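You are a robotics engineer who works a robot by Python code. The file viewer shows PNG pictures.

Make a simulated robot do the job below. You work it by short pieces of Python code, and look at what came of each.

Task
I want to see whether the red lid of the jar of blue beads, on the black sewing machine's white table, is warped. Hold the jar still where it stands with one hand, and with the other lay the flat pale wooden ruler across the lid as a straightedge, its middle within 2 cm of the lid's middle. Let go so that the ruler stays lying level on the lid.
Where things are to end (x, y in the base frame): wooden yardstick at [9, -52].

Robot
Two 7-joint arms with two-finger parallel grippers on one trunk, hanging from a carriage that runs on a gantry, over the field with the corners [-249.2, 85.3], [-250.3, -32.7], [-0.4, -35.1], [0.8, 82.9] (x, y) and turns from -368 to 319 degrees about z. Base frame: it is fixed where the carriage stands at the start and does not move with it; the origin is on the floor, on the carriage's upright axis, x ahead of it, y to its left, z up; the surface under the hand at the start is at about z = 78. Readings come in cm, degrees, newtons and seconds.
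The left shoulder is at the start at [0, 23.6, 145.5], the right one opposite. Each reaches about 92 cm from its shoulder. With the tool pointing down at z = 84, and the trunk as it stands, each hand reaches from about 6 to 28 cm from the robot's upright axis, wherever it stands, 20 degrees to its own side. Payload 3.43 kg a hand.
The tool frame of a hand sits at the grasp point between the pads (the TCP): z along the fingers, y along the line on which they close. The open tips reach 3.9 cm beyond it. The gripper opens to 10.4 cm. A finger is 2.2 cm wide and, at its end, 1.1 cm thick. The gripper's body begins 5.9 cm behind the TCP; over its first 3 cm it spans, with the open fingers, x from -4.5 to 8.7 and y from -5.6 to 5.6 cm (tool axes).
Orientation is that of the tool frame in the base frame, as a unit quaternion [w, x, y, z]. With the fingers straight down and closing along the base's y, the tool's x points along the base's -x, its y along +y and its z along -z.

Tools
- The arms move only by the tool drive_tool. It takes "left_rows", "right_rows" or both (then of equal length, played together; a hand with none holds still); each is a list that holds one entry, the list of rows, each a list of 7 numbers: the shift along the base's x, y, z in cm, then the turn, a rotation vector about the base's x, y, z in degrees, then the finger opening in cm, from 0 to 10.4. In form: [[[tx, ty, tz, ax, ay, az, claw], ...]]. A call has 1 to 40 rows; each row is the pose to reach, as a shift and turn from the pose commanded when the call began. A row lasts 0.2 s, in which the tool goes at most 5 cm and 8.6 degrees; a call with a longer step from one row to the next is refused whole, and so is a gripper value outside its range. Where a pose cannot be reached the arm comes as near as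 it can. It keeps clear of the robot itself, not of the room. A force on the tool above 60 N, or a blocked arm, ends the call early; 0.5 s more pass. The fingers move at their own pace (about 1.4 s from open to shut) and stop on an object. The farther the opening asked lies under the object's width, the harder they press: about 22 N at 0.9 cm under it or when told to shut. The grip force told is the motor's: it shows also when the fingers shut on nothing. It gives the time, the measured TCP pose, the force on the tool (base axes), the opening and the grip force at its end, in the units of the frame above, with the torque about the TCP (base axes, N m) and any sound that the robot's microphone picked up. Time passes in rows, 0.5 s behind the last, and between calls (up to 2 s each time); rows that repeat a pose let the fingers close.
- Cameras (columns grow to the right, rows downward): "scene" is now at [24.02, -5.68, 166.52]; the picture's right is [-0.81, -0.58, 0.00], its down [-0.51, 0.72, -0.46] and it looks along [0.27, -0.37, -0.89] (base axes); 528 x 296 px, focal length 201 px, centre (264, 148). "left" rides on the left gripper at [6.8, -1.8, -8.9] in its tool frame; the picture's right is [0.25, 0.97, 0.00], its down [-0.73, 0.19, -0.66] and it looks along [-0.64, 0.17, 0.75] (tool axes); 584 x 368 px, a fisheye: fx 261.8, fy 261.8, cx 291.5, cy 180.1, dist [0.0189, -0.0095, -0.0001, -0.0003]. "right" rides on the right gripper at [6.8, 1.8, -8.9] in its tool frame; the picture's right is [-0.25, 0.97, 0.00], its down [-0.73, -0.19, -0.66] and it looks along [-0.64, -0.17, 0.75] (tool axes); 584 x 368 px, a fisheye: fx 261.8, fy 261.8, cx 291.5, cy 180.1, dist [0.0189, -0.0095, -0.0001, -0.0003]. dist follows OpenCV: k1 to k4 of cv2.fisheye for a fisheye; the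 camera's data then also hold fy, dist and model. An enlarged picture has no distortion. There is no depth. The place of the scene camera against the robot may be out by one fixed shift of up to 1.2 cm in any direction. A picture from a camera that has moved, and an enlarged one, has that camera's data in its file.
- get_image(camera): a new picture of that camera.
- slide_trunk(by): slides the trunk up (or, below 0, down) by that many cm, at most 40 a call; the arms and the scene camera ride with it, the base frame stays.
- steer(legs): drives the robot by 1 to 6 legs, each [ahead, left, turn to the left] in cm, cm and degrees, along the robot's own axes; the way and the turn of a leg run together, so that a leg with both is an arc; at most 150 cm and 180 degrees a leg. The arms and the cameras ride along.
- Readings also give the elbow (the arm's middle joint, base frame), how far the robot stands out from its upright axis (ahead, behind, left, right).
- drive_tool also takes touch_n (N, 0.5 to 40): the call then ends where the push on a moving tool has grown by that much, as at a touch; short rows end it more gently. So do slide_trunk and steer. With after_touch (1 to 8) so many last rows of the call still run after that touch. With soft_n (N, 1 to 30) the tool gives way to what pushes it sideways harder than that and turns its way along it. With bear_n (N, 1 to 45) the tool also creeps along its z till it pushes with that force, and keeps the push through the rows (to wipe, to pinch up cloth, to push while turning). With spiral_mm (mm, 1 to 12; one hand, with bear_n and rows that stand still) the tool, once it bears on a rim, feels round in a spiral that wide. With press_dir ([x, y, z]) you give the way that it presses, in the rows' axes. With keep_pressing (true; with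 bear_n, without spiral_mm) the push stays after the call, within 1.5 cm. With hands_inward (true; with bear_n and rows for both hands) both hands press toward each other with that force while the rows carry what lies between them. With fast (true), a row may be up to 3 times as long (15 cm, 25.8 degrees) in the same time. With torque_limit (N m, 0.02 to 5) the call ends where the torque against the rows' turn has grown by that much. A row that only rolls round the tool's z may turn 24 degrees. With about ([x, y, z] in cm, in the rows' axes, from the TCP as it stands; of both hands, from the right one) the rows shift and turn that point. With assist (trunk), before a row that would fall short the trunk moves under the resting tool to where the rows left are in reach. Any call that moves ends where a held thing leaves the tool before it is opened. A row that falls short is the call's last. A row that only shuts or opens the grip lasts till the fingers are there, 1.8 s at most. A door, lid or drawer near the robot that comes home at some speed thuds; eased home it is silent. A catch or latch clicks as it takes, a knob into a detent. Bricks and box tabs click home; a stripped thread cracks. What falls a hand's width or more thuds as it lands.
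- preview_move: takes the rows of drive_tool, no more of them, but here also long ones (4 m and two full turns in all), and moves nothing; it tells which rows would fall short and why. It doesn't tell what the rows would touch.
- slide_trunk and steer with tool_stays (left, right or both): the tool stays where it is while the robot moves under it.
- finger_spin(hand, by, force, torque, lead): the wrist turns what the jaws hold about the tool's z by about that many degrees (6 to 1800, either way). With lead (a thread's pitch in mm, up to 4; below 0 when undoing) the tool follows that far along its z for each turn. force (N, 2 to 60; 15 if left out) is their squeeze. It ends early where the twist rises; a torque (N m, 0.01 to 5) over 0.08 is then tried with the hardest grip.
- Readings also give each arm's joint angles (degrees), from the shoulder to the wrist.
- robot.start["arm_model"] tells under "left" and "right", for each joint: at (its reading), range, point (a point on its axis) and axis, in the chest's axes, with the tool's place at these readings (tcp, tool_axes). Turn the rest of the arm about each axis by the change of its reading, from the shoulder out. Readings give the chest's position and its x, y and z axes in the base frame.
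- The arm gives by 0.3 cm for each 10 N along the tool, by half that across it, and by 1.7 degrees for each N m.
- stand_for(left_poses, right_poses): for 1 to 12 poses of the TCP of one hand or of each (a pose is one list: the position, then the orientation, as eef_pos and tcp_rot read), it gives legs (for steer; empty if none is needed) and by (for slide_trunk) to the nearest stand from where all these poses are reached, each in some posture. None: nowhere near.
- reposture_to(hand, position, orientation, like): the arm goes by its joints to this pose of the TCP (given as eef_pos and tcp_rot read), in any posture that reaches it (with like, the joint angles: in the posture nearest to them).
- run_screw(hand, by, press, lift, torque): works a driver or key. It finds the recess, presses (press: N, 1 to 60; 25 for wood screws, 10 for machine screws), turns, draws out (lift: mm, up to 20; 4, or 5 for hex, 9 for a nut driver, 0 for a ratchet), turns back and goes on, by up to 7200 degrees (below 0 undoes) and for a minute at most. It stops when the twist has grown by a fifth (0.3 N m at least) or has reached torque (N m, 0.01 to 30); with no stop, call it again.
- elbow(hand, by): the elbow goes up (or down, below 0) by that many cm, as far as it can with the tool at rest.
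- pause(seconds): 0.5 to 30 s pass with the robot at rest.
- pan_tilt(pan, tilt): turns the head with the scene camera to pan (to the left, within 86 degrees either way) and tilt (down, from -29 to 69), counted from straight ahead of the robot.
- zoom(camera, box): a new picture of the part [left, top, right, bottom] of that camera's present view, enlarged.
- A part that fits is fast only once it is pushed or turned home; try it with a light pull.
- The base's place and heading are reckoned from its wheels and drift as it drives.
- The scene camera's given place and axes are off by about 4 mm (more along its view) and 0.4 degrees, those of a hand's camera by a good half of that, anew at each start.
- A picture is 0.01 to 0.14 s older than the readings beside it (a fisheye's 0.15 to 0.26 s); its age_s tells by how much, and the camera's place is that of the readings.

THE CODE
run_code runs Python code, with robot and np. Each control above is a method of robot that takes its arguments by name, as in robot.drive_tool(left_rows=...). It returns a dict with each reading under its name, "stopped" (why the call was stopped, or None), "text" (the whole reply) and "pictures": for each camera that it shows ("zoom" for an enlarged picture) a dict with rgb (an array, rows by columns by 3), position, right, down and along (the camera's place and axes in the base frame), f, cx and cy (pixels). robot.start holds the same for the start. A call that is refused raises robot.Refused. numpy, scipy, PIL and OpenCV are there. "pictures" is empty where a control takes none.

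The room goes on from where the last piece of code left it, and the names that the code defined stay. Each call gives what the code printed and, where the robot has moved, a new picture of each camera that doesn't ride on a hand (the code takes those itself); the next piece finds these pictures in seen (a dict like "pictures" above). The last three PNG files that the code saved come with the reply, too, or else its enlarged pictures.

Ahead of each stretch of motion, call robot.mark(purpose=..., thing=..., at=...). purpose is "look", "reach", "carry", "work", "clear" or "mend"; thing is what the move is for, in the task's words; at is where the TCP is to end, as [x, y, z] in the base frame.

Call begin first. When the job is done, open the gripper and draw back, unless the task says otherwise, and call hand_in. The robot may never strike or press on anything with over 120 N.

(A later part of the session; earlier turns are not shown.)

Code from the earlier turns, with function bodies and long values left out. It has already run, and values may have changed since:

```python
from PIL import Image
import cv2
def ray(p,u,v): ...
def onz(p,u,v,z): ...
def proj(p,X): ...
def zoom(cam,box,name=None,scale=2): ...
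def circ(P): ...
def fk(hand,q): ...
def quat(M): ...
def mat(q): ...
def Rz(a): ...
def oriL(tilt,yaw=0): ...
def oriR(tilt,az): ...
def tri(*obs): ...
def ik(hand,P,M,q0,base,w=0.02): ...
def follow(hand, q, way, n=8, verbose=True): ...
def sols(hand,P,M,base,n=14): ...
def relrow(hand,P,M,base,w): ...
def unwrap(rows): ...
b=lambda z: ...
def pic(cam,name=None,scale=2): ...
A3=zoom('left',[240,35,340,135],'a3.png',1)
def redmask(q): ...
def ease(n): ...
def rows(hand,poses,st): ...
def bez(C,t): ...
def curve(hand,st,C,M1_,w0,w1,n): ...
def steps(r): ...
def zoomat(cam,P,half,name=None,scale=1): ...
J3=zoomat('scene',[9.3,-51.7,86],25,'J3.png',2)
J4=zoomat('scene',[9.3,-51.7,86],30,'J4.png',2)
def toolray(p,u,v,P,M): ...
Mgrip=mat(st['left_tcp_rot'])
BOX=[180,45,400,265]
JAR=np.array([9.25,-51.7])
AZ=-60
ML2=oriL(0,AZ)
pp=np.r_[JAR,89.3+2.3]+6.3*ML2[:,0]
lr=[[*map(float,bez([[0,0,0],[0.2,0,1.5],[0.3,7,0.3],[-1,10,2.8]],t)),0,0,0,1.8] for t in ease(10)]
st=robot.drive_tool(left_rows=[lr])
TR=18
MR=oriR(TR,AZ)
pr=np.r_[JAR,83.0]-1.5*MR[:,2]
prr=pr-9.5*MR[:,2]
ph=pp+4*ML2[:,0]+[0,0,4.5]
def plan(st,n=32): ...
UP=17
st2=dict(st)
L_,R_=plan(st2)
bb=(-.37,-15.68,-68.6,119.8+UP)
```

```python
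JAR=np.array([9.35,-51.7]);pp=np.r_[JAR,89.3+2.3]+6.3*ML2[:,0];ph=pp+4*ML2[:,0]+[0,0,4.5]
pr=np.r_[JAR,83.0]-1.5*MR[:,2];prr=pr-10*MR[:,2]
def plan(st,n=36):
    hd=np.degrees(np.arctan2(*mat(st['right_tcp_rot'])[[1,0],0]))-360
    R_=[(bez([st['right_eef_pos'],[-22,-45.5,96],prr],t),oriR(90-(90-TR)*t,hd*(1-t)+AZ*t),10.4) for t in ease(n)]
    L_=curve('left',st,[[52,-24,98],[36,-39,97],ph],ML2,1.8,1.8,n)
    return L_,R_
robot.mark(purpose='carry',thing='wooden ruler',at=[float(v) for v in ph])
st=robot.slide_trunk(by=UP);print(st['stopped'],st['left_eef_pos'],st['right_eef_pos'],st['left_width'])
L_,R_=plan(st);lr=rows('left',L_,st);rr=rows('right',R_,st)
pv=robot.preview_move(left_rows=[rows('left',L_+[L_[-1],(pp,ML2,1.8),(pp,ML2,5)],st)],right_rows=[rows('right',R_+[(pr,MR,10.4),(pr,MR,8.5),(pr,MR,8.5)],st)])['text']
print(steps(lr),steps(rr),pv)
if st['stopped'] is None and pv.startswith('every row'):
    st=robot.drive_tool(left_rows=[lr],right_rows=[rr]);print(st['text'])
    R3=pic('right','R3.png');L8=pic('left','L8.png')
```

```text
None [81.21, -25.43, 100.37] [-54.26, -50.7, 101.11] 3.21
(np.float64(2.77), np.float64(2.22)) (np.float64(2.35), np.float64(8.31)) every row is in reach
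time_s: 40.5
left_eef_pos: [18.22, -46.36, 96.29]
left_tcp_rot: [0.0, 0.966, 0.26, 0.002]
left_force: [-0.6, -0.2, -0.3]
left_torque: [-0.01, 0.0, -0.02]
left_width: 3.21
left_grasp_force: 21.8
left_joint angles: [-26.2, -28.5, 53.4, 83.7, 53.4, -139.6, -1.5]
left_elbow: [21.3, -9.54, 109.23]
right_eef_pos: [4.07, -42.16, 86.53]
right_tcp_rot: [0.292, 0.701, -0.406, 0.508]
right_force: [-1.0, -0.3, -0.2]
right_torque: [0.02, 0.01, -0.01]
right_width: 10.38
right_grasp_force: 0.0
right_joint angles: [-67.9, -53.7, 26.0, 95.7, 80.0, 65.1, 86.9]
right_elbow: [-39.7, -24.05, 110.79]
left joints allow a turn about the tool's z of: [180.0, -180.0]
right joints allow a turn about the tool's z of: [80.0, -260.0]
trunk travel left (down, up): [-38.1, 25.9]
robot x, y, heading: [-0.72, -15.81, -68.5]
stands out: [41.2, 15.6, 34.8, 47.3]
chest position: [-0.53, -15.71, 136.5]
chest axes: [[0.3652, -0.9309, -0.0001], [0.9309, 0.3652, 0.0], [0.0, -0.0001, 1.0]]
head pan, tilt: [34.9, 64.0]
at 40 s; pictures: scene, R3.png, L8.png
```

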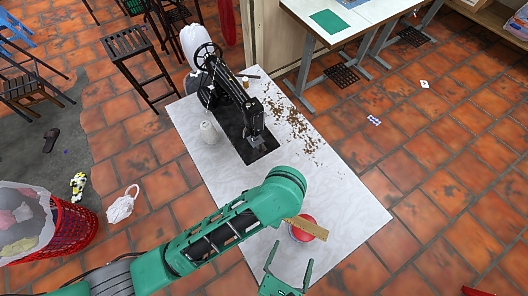

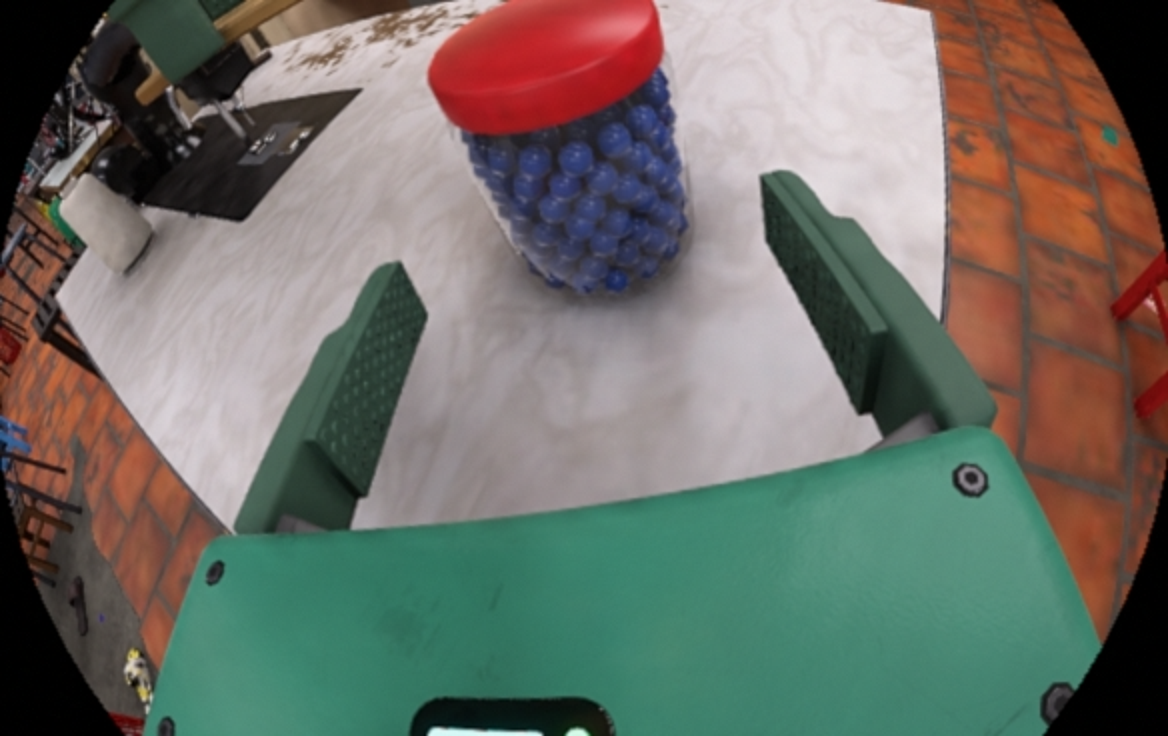

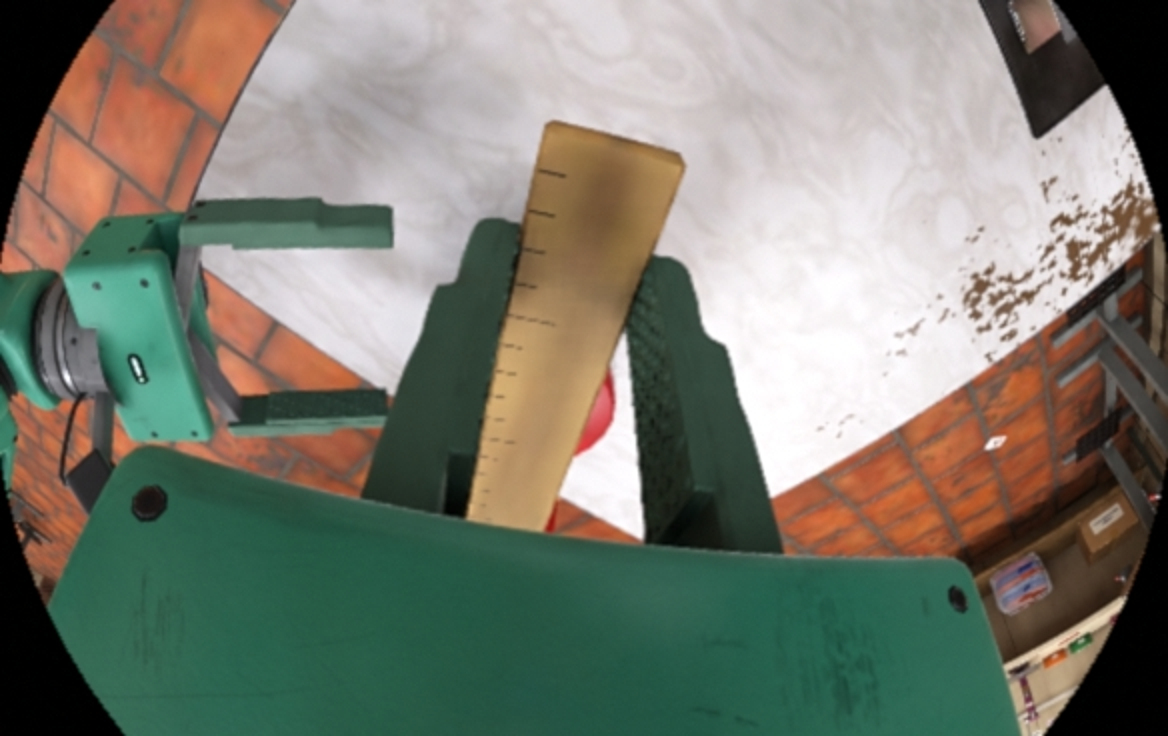

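```python
R3z=zoom('right',[190,0,400,170])
S5=zoomat('scene',[7,-48,87],42)
def overlay(q,circles,name,pts=(),scale=2):
    im=cv2.resize(q['rgb'],None,fx=scale,fy=scale,interpolation=cv2.INTER_CUBIC).copy()
    for c,r in circles:
        a=np.linspace(0,2*np.pi,48,endpoint=False)
        for u,v in scale*proj(q,np.array(c)+r*np.c_[np.cos(a),np.sin(a),0*a]): cv2.circle(im,(int(u),int(v)),2,(0,255,0),-1)
    for p_ in pts:
        u,v=scale*proj(q,p_)[0];cv2.circle(im,(int(u),int(v)),3,(255,255,0),-1)
    Image.fromarray(im).save(name)
Mr=mat(st['right_tcp_rot']);Pr=np.array(st['right_eef_pos'])
tp=[Pr+Mr@[x,y,3.85] for x in (-1.05,1.05) for y in (-5.33,5.33)]
cs=[((*JAR,89.3),4),((*JAR,87.8),4),((*JAR,78.35),4.25)]
overlay(R3z,cs,'o1.png',tp);overlay(S5,cs[:1],'o2.png',tp)
print([(lambda o_,d:(o_+d*(3.85-o_[2])/d[2])[:2])(*toolray(R3,u/2,v/2,Pr,Mr)) for u,v in [(401,261),(428,317),(759,176),(765,241)]])
```

```text
[array([ 0.96, -5.29]), array([-1.13, -5.36]), array([0.97, 4.99]), array([-1.05,  5.  ])]
at 40 s; pictures: o1.png, o2.png
```

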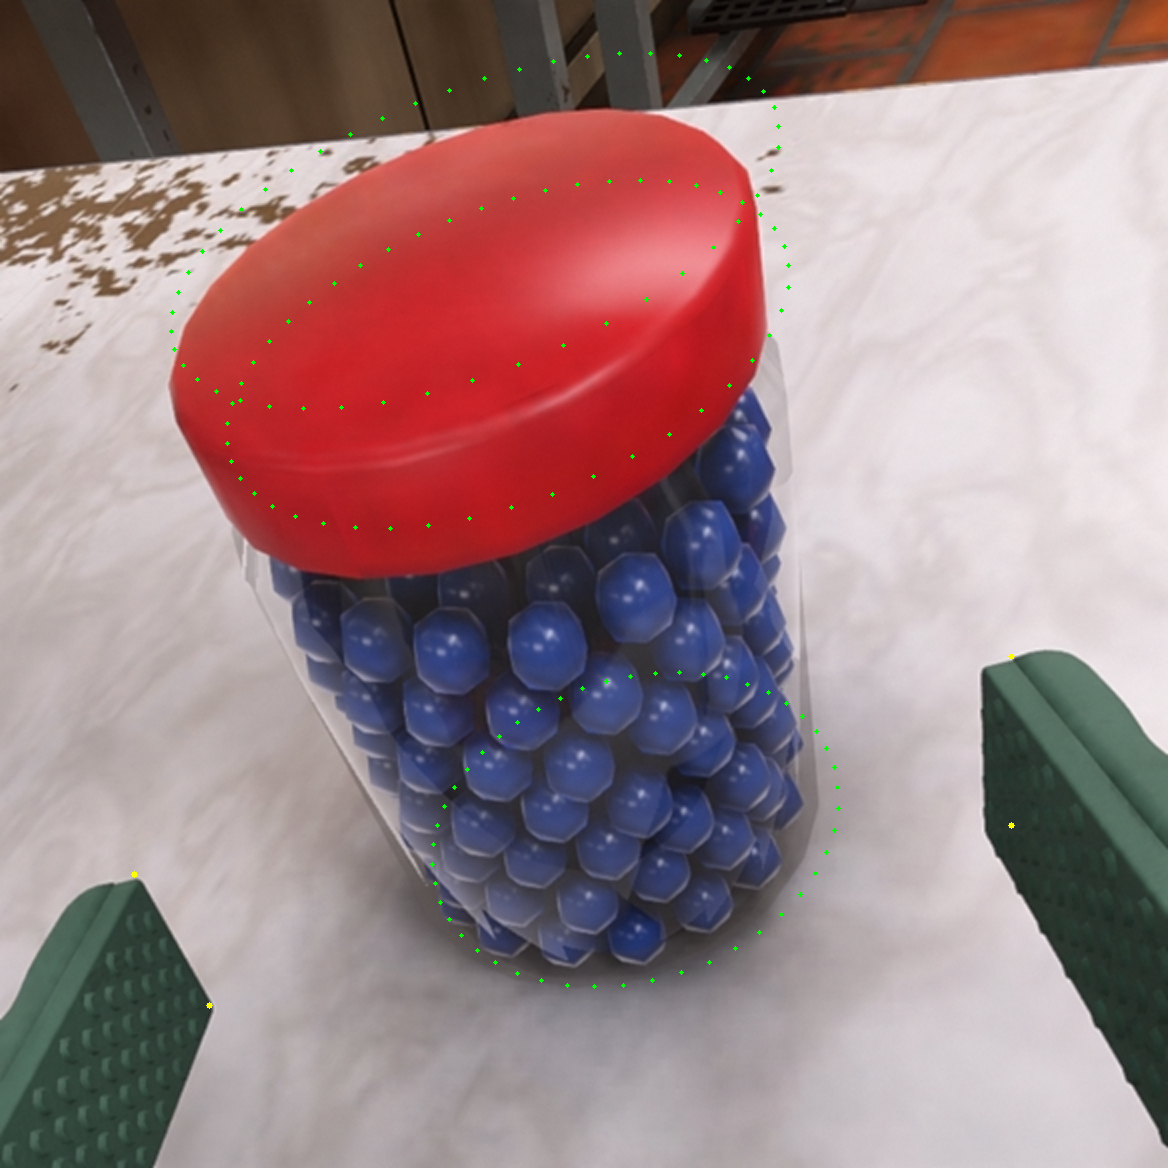

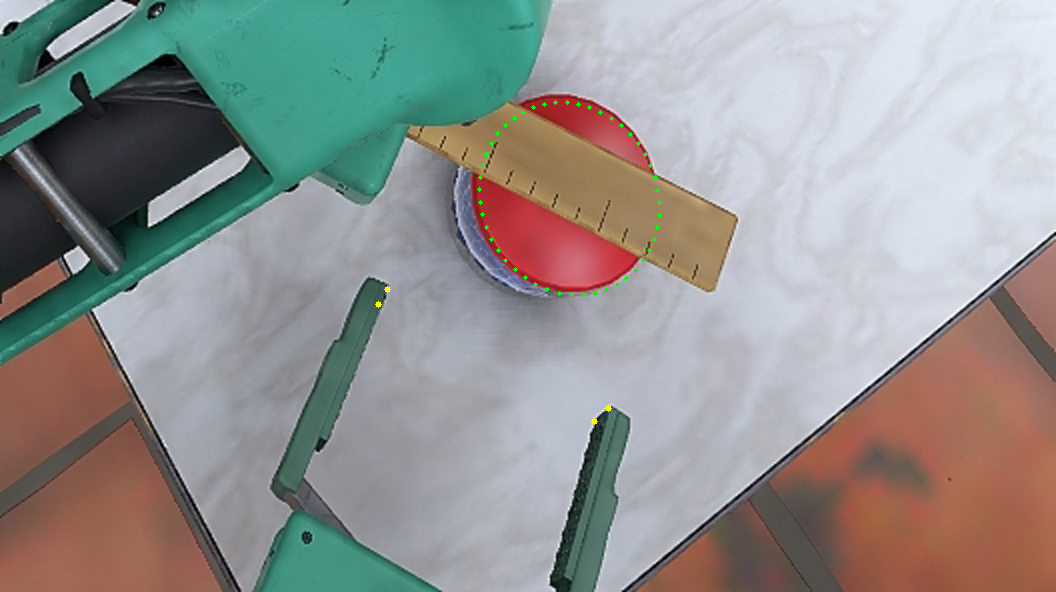

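```python
rim=np.array([(170,385),(182,333),(215,280),(300,208),(400,156),(520,118),(610,109),(700,130),(747,172),(735,235),(680,305),(600,378),(500,428),(400,460),(300,466),(220,445)])/2
for z in (88.3,88.6,88.9): print(z,circ(np.array([onz(R3z,*uv,z) for uv in rim])))
JAR=np.array([9.45,-51.7]);pr=np.r_[JAR,82.8]-1.3*MR[:,2]
robot.mark(purpose='reach',thing='jar of blue beads',at=[float(v) for v in pr])
rr=rows('right',curve('right',st,[pr],MR,10.4,10.4,10),st);print(rr[-1])
pv=robot.preview_move(right_rows=[rr])['text'];print(pv)
if pv.startswith('every row'):
    st=robot.drive_tool(right_rows=[rr],touch_n=3);print(st['text'])
    R4=pic('right','R4.png');S6=zoomat('scene',[8,-50,87],38,'S6.png',2)
```

```text
88.3 [ 10.38 -52.43   4.27   0.08]
88.6 [  9.94 -51.83   4.1    0.08]
88.9 [  9.49 -51.22   3.93   0.07]
[4.761813264408149, -8.469269165389782, -3.328277907312568, -0.2995704545970769, 0.033088045367417496, 0.02709137511351259, 10.4]
every row is in reach
time_s: 45.1
left_eef_pos: [18.24, -46.37, 96.28]
left_tcp_rot: [0.0, 0.966, 0.26, 0.002]
left_force: [1.2, -0.4, -0.5]
left_torque: [0.0, 0.02, 0.0]
left_width: 3.21
left_grasp_force: 22.1
left_joint angles: [-26.2, -28.5, 53.4, 83.7, 53.4, -139.6, -1.5]
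left_elbow: [21.3, -9.54, 109.23]
right_eef_pos: [8.74, -50.76, 83.16]
right_tcp_rot: [0.296, 0.701, -0.403, 0.508]
right_force: [-0.8, 0.2, 0.0]
right_torque: [-0.02, 0.0, 0.0]
right_width: 10.38
right_grasp_force: 0.0
right_joint angles: [-46.0, -39.0, 23.9, 83.2, 80.0, 41.2, 91.6]
right_elbow: [-32.44, -20.38, 107.33]
right joints allow a turn about the tool's z of: [80.0, -290.0]
trunk travel left (down, up): [-37.7, 26.3]
robot x, y, heading: [-0.72, -15.81, -68.5]
stands out: [41.3, 15.9, 34.8, 39.8]
chest position: [-0.52, -15.71, 136.5]
chest axes: [[0.3652, -0.9309, 0.0], [0.9309, 0.3652, 0.0001], [-0.0001, 0.0, 1.0]]
head pan, tilt: [34.9, 64.0]
at 45 s; pictures: scene, R4.png, S6.png
```

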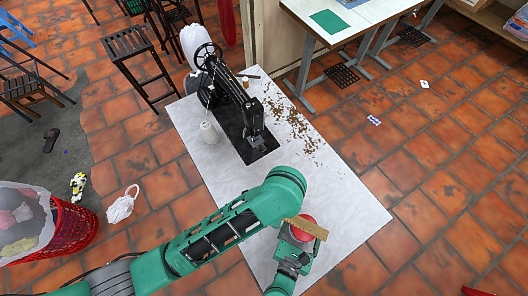

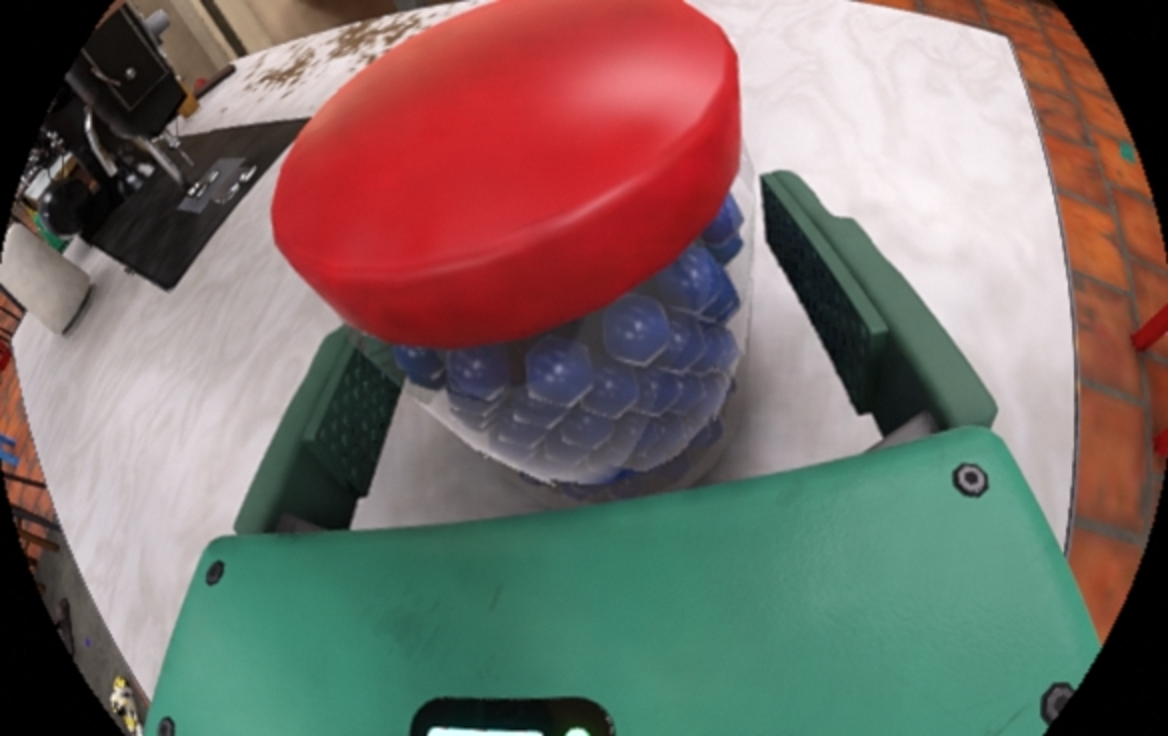

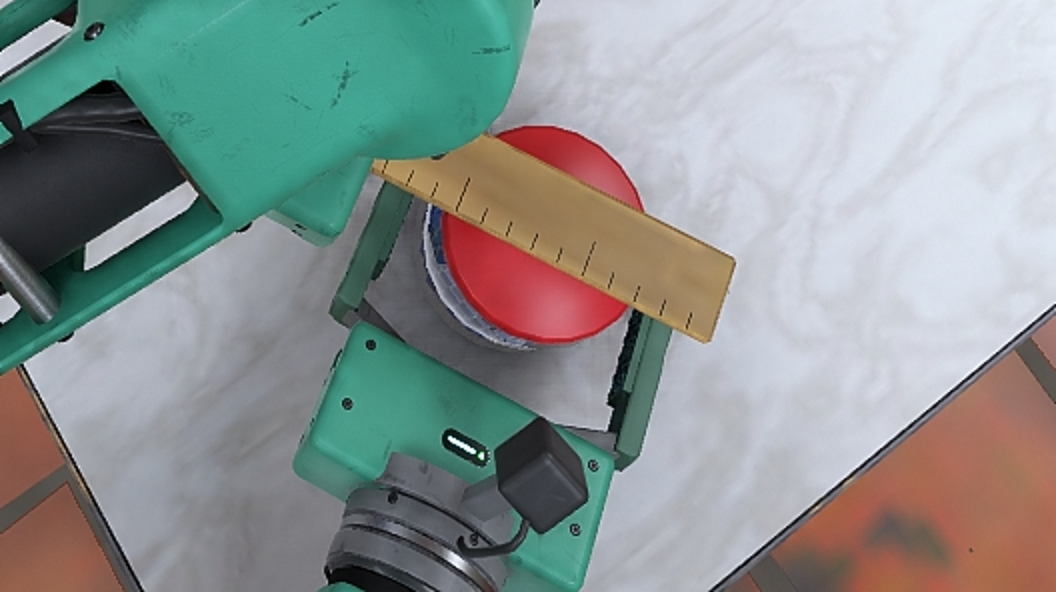

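```python
rim4=np.array([(272,215),(280,168),(312,120),(365,66),(430,25),(715,25),(738,55),(722,100),(670,155),(590,210),(500,246),(400,270),(330,270),(290,250)])/2
for z in (88.4,88.6,88.8,89): print(z,circ(np.array([onz(R3z,*uv,z) for uv in rim])),circ(np.array([onz(R4,*uv,z) for uv in rim4])))
Mr=mat(st['right_tcp_rot']);Pr=np.array(st['right_eef_pos'])
c4=circ(np.array([onz(R4,*uv,88.8) for uv in rim4]));rel=Mr.T@(np.r_[c4[:2],82.8]-Pr);print('jar in tool',rel)
dy=float(np.clip(rel[1]+0.16,-.4,.4));d=Mr[:,1]*dy;print(dy)
robot.mark(purpose='work',thing='jar of blue beads',at=[float(v) for v in Pr+d])
st=robot.drive_tool(right_rows=[[[*map(float,d),0,0,0,w] for w in (10,9.5,9.0,8.6,8.2,7.8,7.4,7.4,7.4,7.4)]]);print(st['text'])
R5=pic('right','R5.png');S7=zoomat('scene',[8,-50,87],38,'S7.png',2)
```

```text
88.4 [ 10.23 -52.23   4.21   0.08] [ 10.13 -52.24   4.22   0.07]
88.6 [  9.94 -51.83   4.1    0.08] [  9.83 -51.93   4.     0.06]
88.8 [  9.64 -51.43   3.98   0.07] [  9.53 -51.61   3.79   0.06]
89 [  9.35 -51.02   3.87   0.07] [  9.22 -51.3    3.57   0.06]
jar in tool [ 0.01 -0.26  1.19]
-0.09614611090816685
time_s: 47.6
left_eef_pos: [18.23, -46.37, 96.28]
left_tcp_rot: [0.0, 0.966, 0.26, 0.002]
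left_force: [-0.2, -0.2, 0.1]
left_mean force: [-0.06, 0.07, -0.31]
left_torque: [-0.02, 0.0, -0.06]
left_width: 3.21
left_grasp_force: 22.1
left_joint angles: [-26.2, -28.5, 53.4, 83.7, 53.4, -139.6, -1.5]
left_elbow: [21.3, -9.54, 109.23]
right_eef_pos: [8.91, -50.77, 83.14]
right_tcp_rot: [0.296, 0.699, -0.403, 0.511]
right_force: [-0.3, 0.3, -0.5]
right_mean force: [-0.01, 0.0, 0.28]
right_torque: [0.09, 0.03, -0.04]
right_width: 8.57
right_grasp_force: 21.1
right_joint angles: [-46.3, -38.5, 23.5, 83.0, 79.0, 41.5, 92.6]
right_elbow: [-32.55, -20.43, 106.85]
right joints allow a turn about the tool's z of: [80.0, -290.0]
trunk travel left (down, up): [-37.7, 26.3]
robot x, y, heading: [-0.72, -15.81, -68.5]
stands out: [41.3, 15.8, 34.8, 39.8]
chest position: [-0.53, -15.71, 136.5]
chest axes: [[0.3652, -0.9309, 0.0], [0.9309, 0.3652, 0.0], [0.0, 0.0, 1.0]]
head pan, tilt: [34.9, 64.0]
at 48 s; pictures: scene, R5.png, S7.png
```

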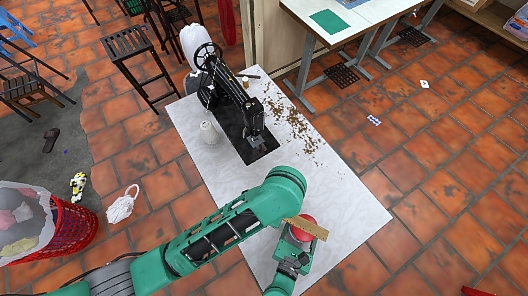

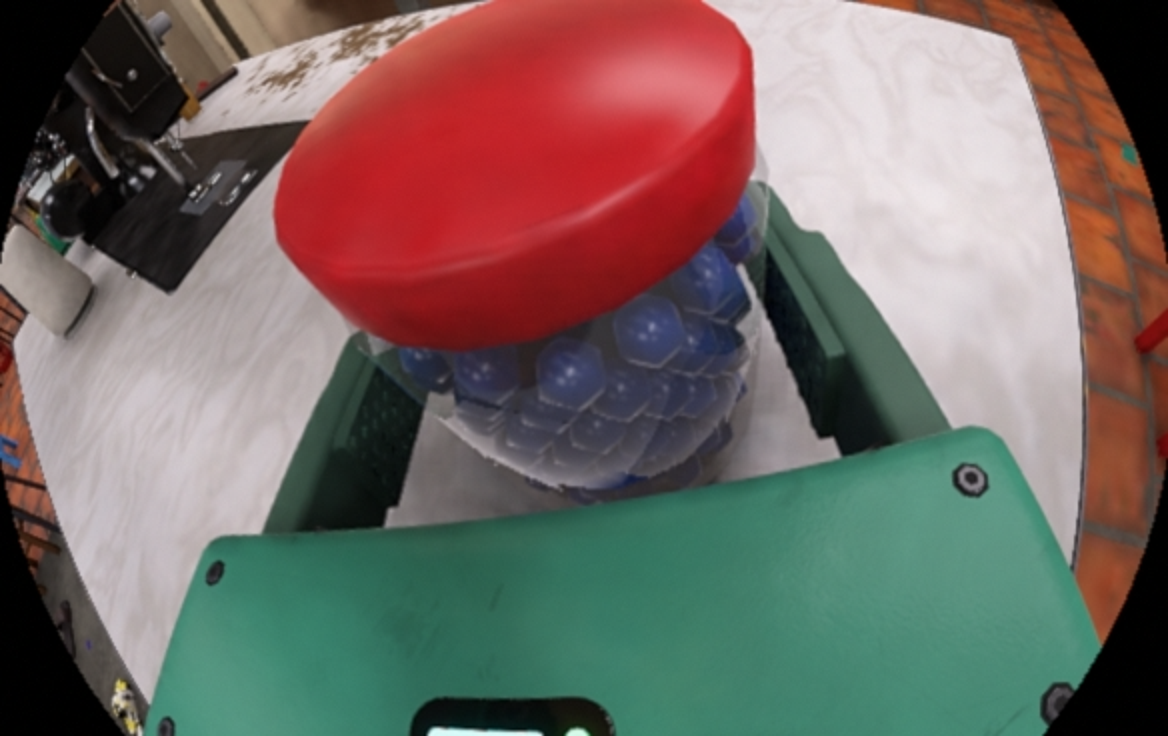

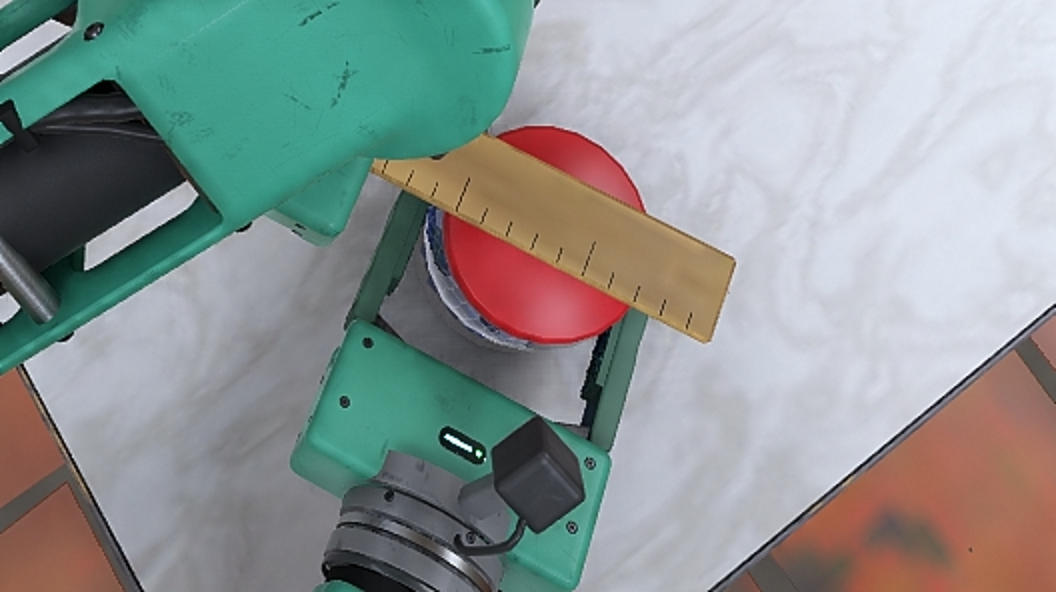

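```python
lidpts=np.array([(520,128),(550,125),(585,136),(620,165),(640,200),(622,315),(595,337),(560,343),(520,332),(480,305),(455,262),(446,225)])/2
lc=circ(np.array([onz(S7,*uv,88.7) for uv in lidpts]))
t10=onz(S7,457/2,209/2,94.5);t15=onz(S7,583/2,275/2,94.5);e1=onz(S7,711/2,343/2,94.5);e2=onz(S7,736/2,259/2,94.5)
u=(t15-t10)/np.linalg.norm(t15-t10);mid=t10+(e2-e1)/2
print(lc,t10,t15,e1,e2,mid,np.degrees(np.arctan2(u[1],u[0])))
Pl=np.array(st['left_eef_pos']);Ml=mat(st['left_tcp_rot'])
print('shift by scene',lc[:2]-mid[:2],'by kinematics',np.array([9.5,-51.75])-(Pl-6.3*Ml[:,0])[:2])
sh=((lc[:2]-mid[:2])*2+np.array([9.5,-51.75])-(Pl-6.3*Ml[:,0])[:2])/3
pp=np.r_[Pl[:2]+sh,88.7+2.3];pa=pp+[0,0,1.3];print(pp)
ML2=Rz(-60.3)@Mgrip
lr=rows('left',curve('left',st,[np.r_[pp[:2],95],pa],ML2,1.8,1.8,8),st);print(lr[-1])
pv=robot.preview_move(left_rows=[lr+rows('left',[(pp-[0,0,.6],ML2,1.8),(pp,ML2,5.5)],st)])['text'];print(pv)
if pv.startswith('every row') and np.linalg.norm(sh-[-3.3,-2.2])<1:
    robot.mark(purpose='carry',thing='wooden ruler',at=[float(v) for v in pp])
    st=robot.drive_tool(left_rows=[lr]);print(st['text'])
    R6=pic('right','R6.png');S8=zoomat('scene',[9,-51,88],38,'S8.png',2);G2=zoom('left',BOX,'g2.png',2)
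```

```text
[  9.55 -51.94   4.12   0.05] [ 12.29 -48.38  94.5 ] [  7.89 -50.87  94.5 ] [  3.54 -53.29  94.5 ] [  5.17 -55.94  94.5 ] [ 13.11 -49.71  94.5 ] -150.5488589709412
shift by scene [-3.56 -2.23] by kinematics [-3.28 -2.22]
[ 14.76 -48.6   91.  ]
[-3.465653536283819, -2.2256153384480584, -3.980000000000004, -0.2511416075708953, 0.39150780617760933, 0.05749215442616372, 1.8]
every row is in reach
time_s: 49.7
left_eef_pos: [14.87, -48.63, 92.2]
left_tcp_rot: [0.001, 0.966, 0.259, -0.005]
left_force: [0.6, 0.4, -0.8]
left_torque: [0.03, 0.0, -0.02]
left_width: 3.21
left_grasp_force: 22.0
left_joint angles: [-30.1, -21.9, 47.5, 78.0, 47.3, -129.9, -4.2]
left_elbow: [20.79, -11.25, 108.37]
right_eef_pos: [8.89, -50.75, 83.14]
right_tcp_rot: [0.297, 0.699, -0.403, 0.511]
right_force: [-0.1, -1.1, 0.2]
right_torque: [-0.09, -0.01, 0.0]
right_width: 8.57
right_grasp_force: 21.1
right_joint angles: [-46.3, -38.6, 23.5, 83.1, 79.0, 41.5, 92.6]
right_elbow: [-32.55, -20.43, 106.85]
left joints allow a turn about the tool's z of: [170.0, -180.0]
trunk travel left (down, up): [-37.7, 26.3]
robot x, y, heading: [-0.72, -15.81, -68.5]
stands out: [42.1, 15.8, 34.6, 39.8]
chest position: [-0.54, -15.71, 136.5]
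chest axes: [[0.3652, -0.9309, 0.0], [0.9309, 0.3652, 0.0], [0.0, 0.0, 1.0]]
head pan, tilt: [34.9, 64.0]
at 50 s; pictures: scene, R6.png, S8.png, g2.png
```

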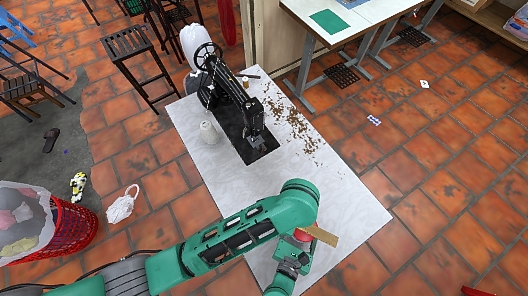

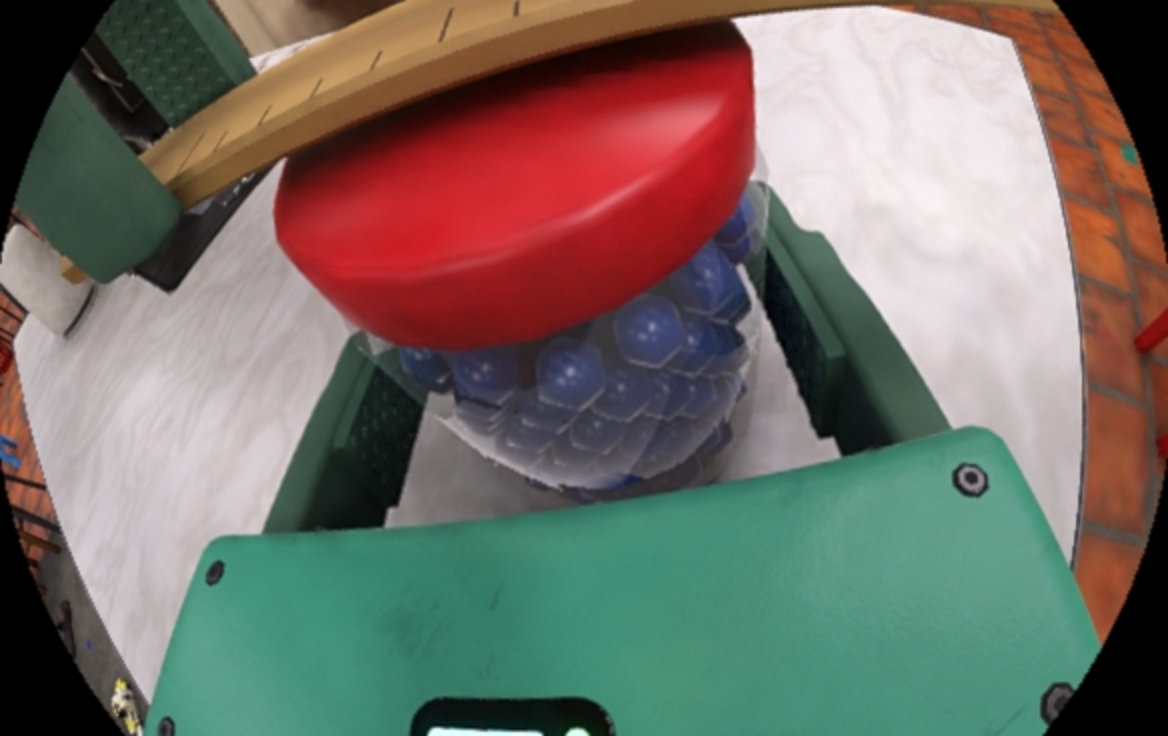

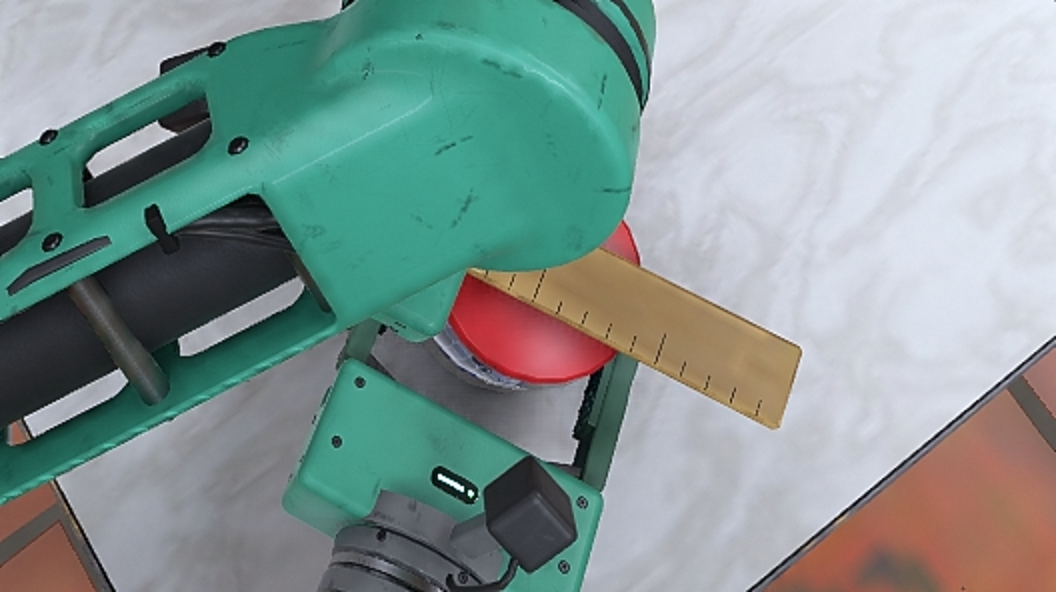

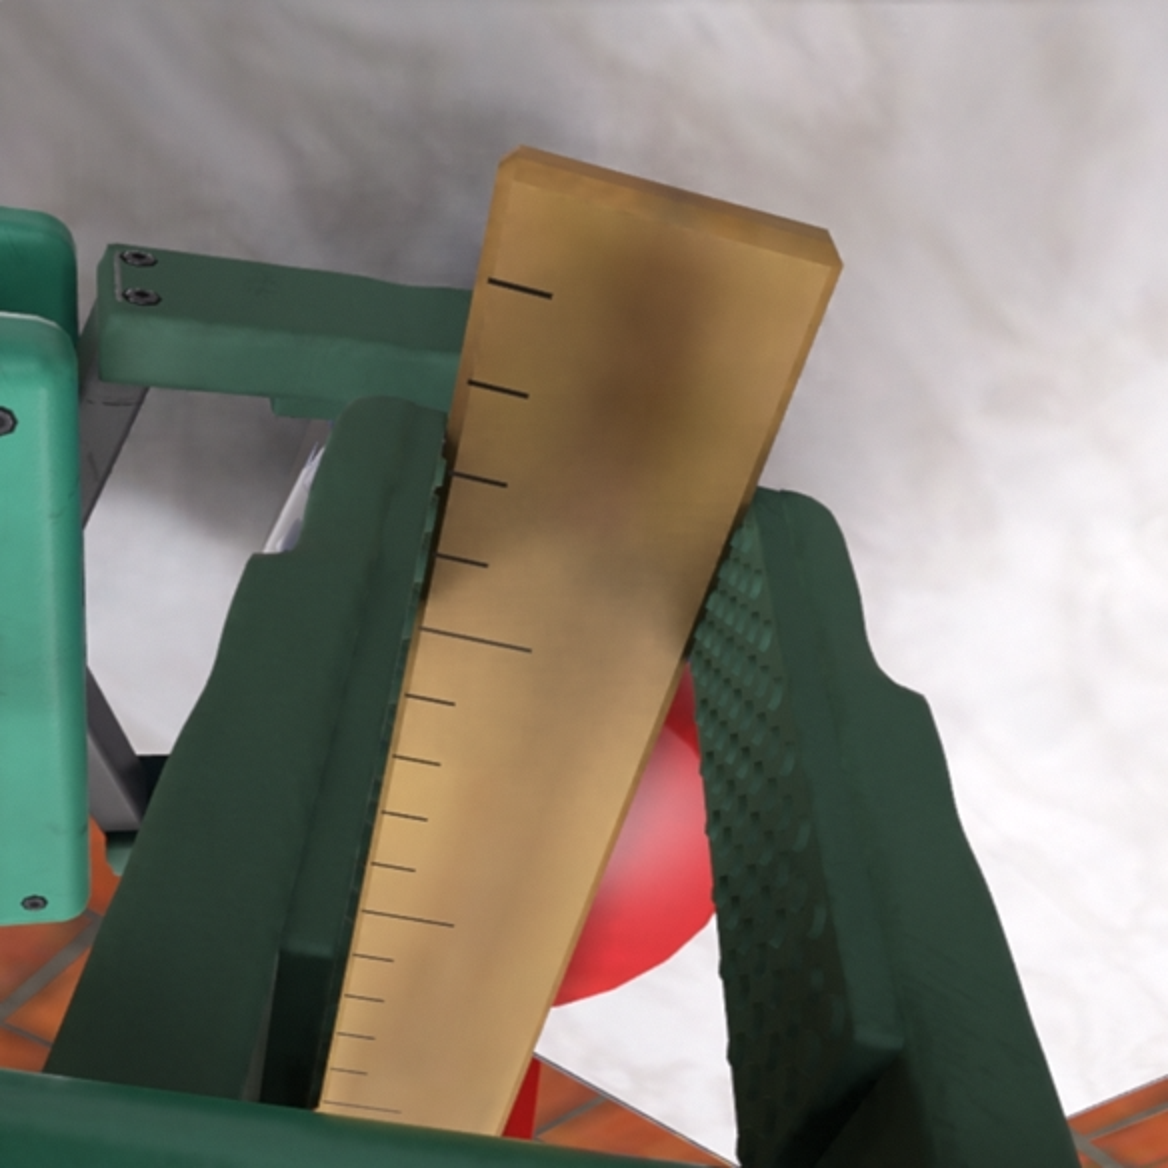

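```python
t10=onz(S8,533/2,303/2,90.45);e1=onz(S8,779/2,430/2,90.45);e2=onz(S8,803/2,347/2,90.45);mid=t10+(e2-e1)/2
d=lc[:2]-mid[:2];print(d)
dz=[-.25,-.5,-.7,-.85]+list(np.arange(-.95,-1.56,-.1))
st=robot.drive_tool(left_rows=[[[float(d[0]*min(1,(i+1)/2)),float(d[1]*min(1,(i+1)/2)),float(z),0,0,0,1.8] for i,z in enumerate(dz)]],touch_n=2);print(st['text'])
R7=zoom('right',[10,0,420,170],'R7.png',2);G3=zoom('left',BOX,'g3.png',2)
```

```text
[-0.1  -0.01]
time_s: 51.1
left_eef_pos: [14.84, -48.53, 91.69]
left_tcp_rot: [0.001, 0.966, 0.259, -0.005]
left_force: [0.4, 0.3, 0.4]
left_torque: [0.05, -0.03, -0.01]
left_width: 3.21
left_grasp_force: 21.9
left_joint angles: [-30.4, -21.6, 46.9, 77.7, 46.5, -128.6, -4.7]
left_elbow: [20.77, -11.53, 108.58]
right_eef_pos: [8.89, -50.75, 83.14]
right_tcp_rot: [0.297, 0.699, -0.403, 0.511]
right_force: [-0.3, -0.2, 0.9]
right_torque: [0.01, -0.12, 0.03]
right_width: 8.57
right_grasp_force: 21.3
right_joint angles: [-46.3, -38.6, 23.5, 83.1, 79.0, 41.6, 92.6]
right_elbow: [-32.55, -20.43, 106.85]
left joints allow a turn about the tool's z of: [170.0, -180.0]
trunk travel left (down, up): [-37.7, 26.3]
robot x, y, heading: [-0.72, -15.81, -68.5]
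stands out: [42.0, 15.8, 34.6, 39.8]
chest position: [-0.54, -15.71, 136.5]
chest axes: [[0.3652, -0.9309, 0.0], [0.9309, 0.3652, 0.0], [0.0, 0.0, 1.0]]
head pan, tilt: [34.9, 64.0]
stopped in row 4 (left hand): the force on the tool changed by as much as was asked; the commanded pose now lies on the row's line, as far along as the tool got
at 51 s; pictures: scene, R7.png, g3.png
```

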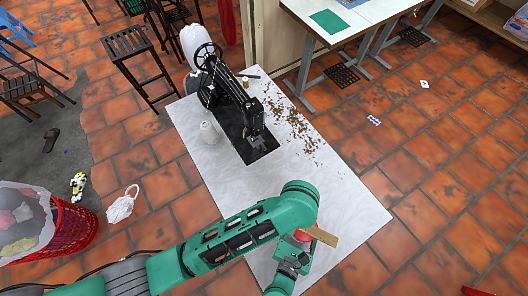

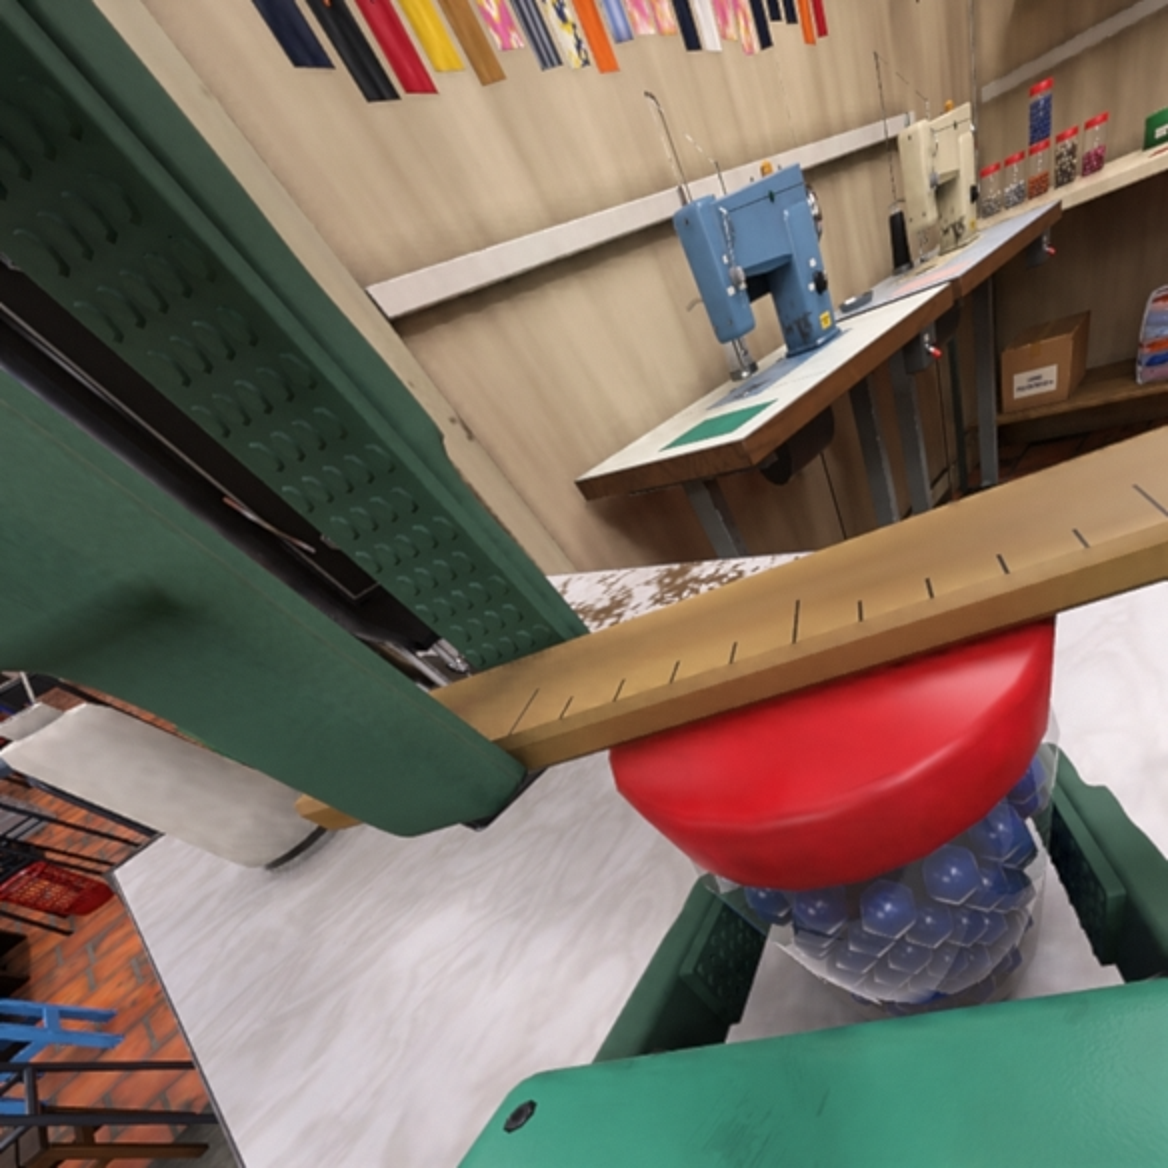

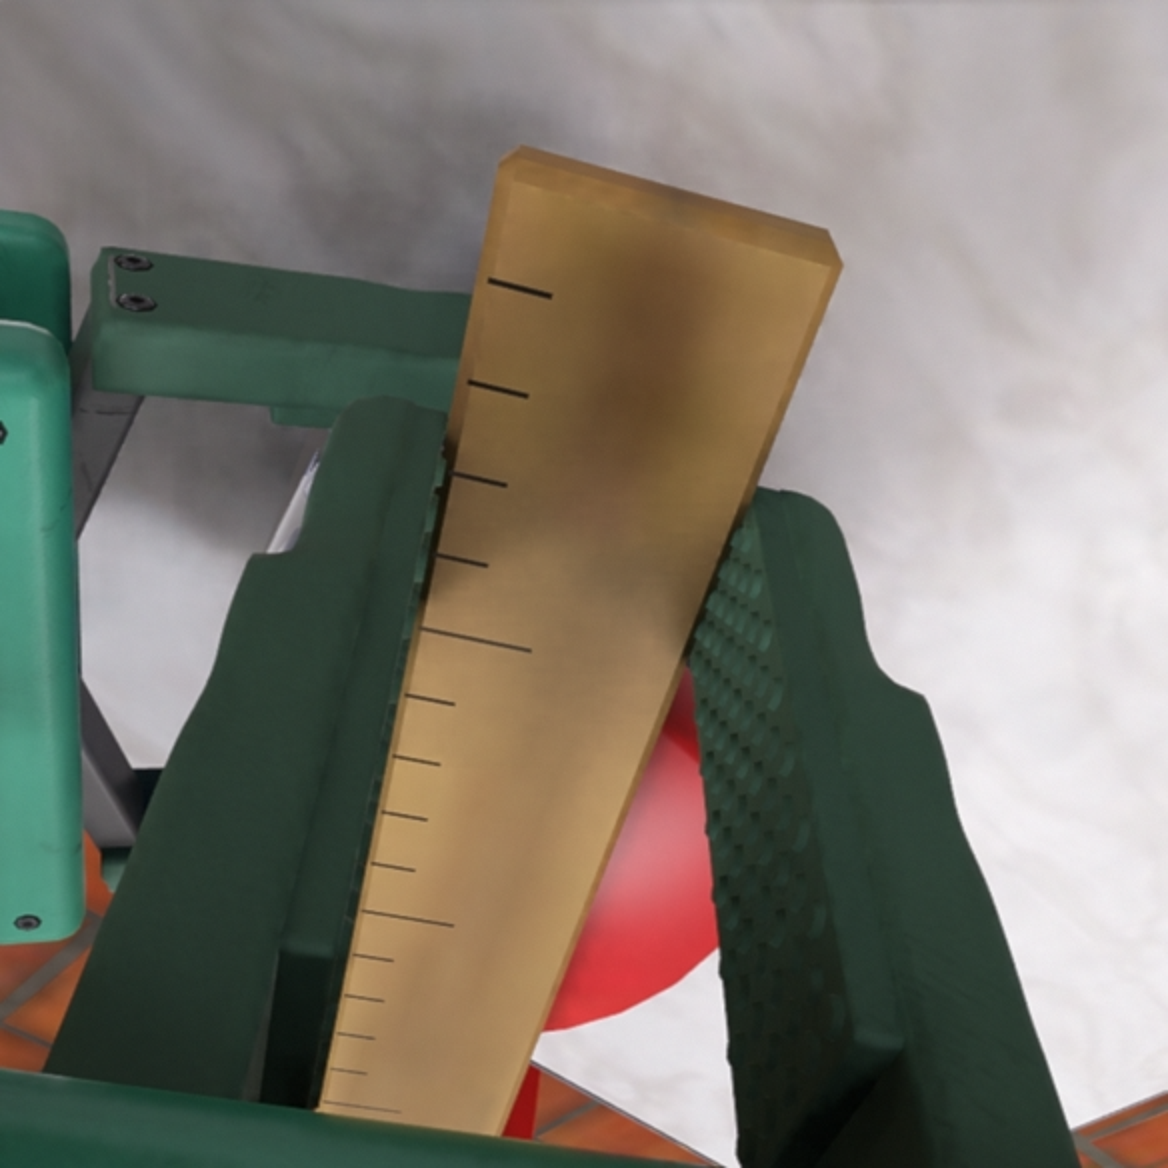

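```python
tk={5:(509,734),6:(560,718),7:(613,702),8:(670,683),9:(730,664),10:(794,643),11:(860,621),12:(932,598),13:(1007,573),14:(1087,547)}
for z in (89,89.2,89.4,89.6,89.9):
    P=np.array([onz(R7,u/2,v/2,z) for u,v in tk.values()]);print(z,np.linalg.norm(P[-1]-P[0]).round(2),P[5],np.linalg.norm(np.diff(P,axis=0),axis=1))
rim7=np.array([(610,765),(622,792),(660,812),(730,824),(810,817),(890,788),(950,752),(1000,703),(1040,648),(1053,622)])/2
for z in (88.4,88.6,88.8): print(z,circ(np.array([onz(R7,*uv,z) for uv in rim7])))
# lid radius by the left camera, given the ruler's underside height
print([ (z,circ(np.array([onz(A3,*uv,z) for uv in redmask(A3)[redmask(A3)[:,1]>370][::8]]))) for z in (89.0,89.35)])
gl=np.array([(660,728),(700,765),(719,945),(690,970),(650,995),(600,1018),(550,1031)])/2
for z in (88.7,89,89.35): print('left cam',z,circ(np.array([onz(G3,*uv,z) for uv in gl])))
R8=zoom('right',[110,60,180,130],'R8.png',1)
```

```text
89 10.57 [  9.71 -51.35  89.  ] [1.15 1.15 1.16 1.17 1.18 1.16 1.2  1.19 1.2 ]
89.2 9.94 [  9.39 -51.02  89.2 ] [1.08 1.08 1.09 1.1  1.11 1.09 1.13 1.12 1.13]
89.4 9.31 [  9.06 -50.7   89.4 ] [1.01 1.01 1.02 1.03 1.04 1.02 1.06 1.05 1.06]
89.6 8.67 [  8.73 -50.37  89.6 ] [0.94 0.94 0.95 0.96 0.97 0.95 0.99 0.98 0.99]
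89.9 7.72 [  8.24 -49.89  89.9 ] [0.84 0.84 0.85 0.85 0.87 0.85 0.88 0.87 0.88]
88.4 [ 10.16 -52.16   4.3    0.04]
88.6 [  9.86 -51.84   4.08   0.04]
88.8 [  9.56 -51.52   3.87   0.04]
[(89.0, array([  9.26, -51.8 ,   4.07,   0.01])), (89.35, array([  9.18, -51.67,   4.02,   0.01]))]
left cam 88.7 [  8.94 -51.89   4.03   0.04]
left cam 89 [  9.21 -51.68   3.93   0.03]
left cam 89.35 [  9.53 -51.44   3.81   0.03]
at 51 s; pictures: R8.png
```

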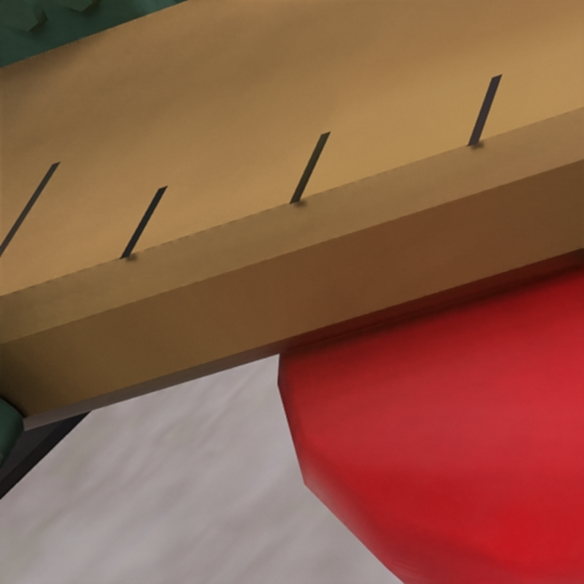

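```python
P=np.array([onz(R7,u/2,v/2,89.5) for u,v in tk.values()]);u=(P[-1]-P[0]);u/=np.linalg.norm(u);nrm=np.cross(u,[0,0,1]);nrm*=np.sign(nrm@(R7['position']-P[0]))
for n,uv,off in [('top',(296,203),0),('side top',(310,248),.12),('side bottom',(200,362),.12),('under',(200,376),0)]:
    o_,d=ray(R8,*uv);print(n,o_+d*((P[0]-o_)@nrm+off)/(d@nrm))
st=robot.pause(seconds=1.0);print(st['left_mean force'],st['right_mean force'],st['left_torque'])
```

```text
top [ 11.47 -49.01  89.48]
side top [ 11.44 -48.89  89.32]
side bottom [ 12.32 -48.36  88.94]
under [ 12.53 -48.37  88.8 ]
[-0.22, -0.02, 0.3] [-0.22, 0.3, 0.22] [0.03, 0.03, 0.05]
at 52 s; pictures: scene
```

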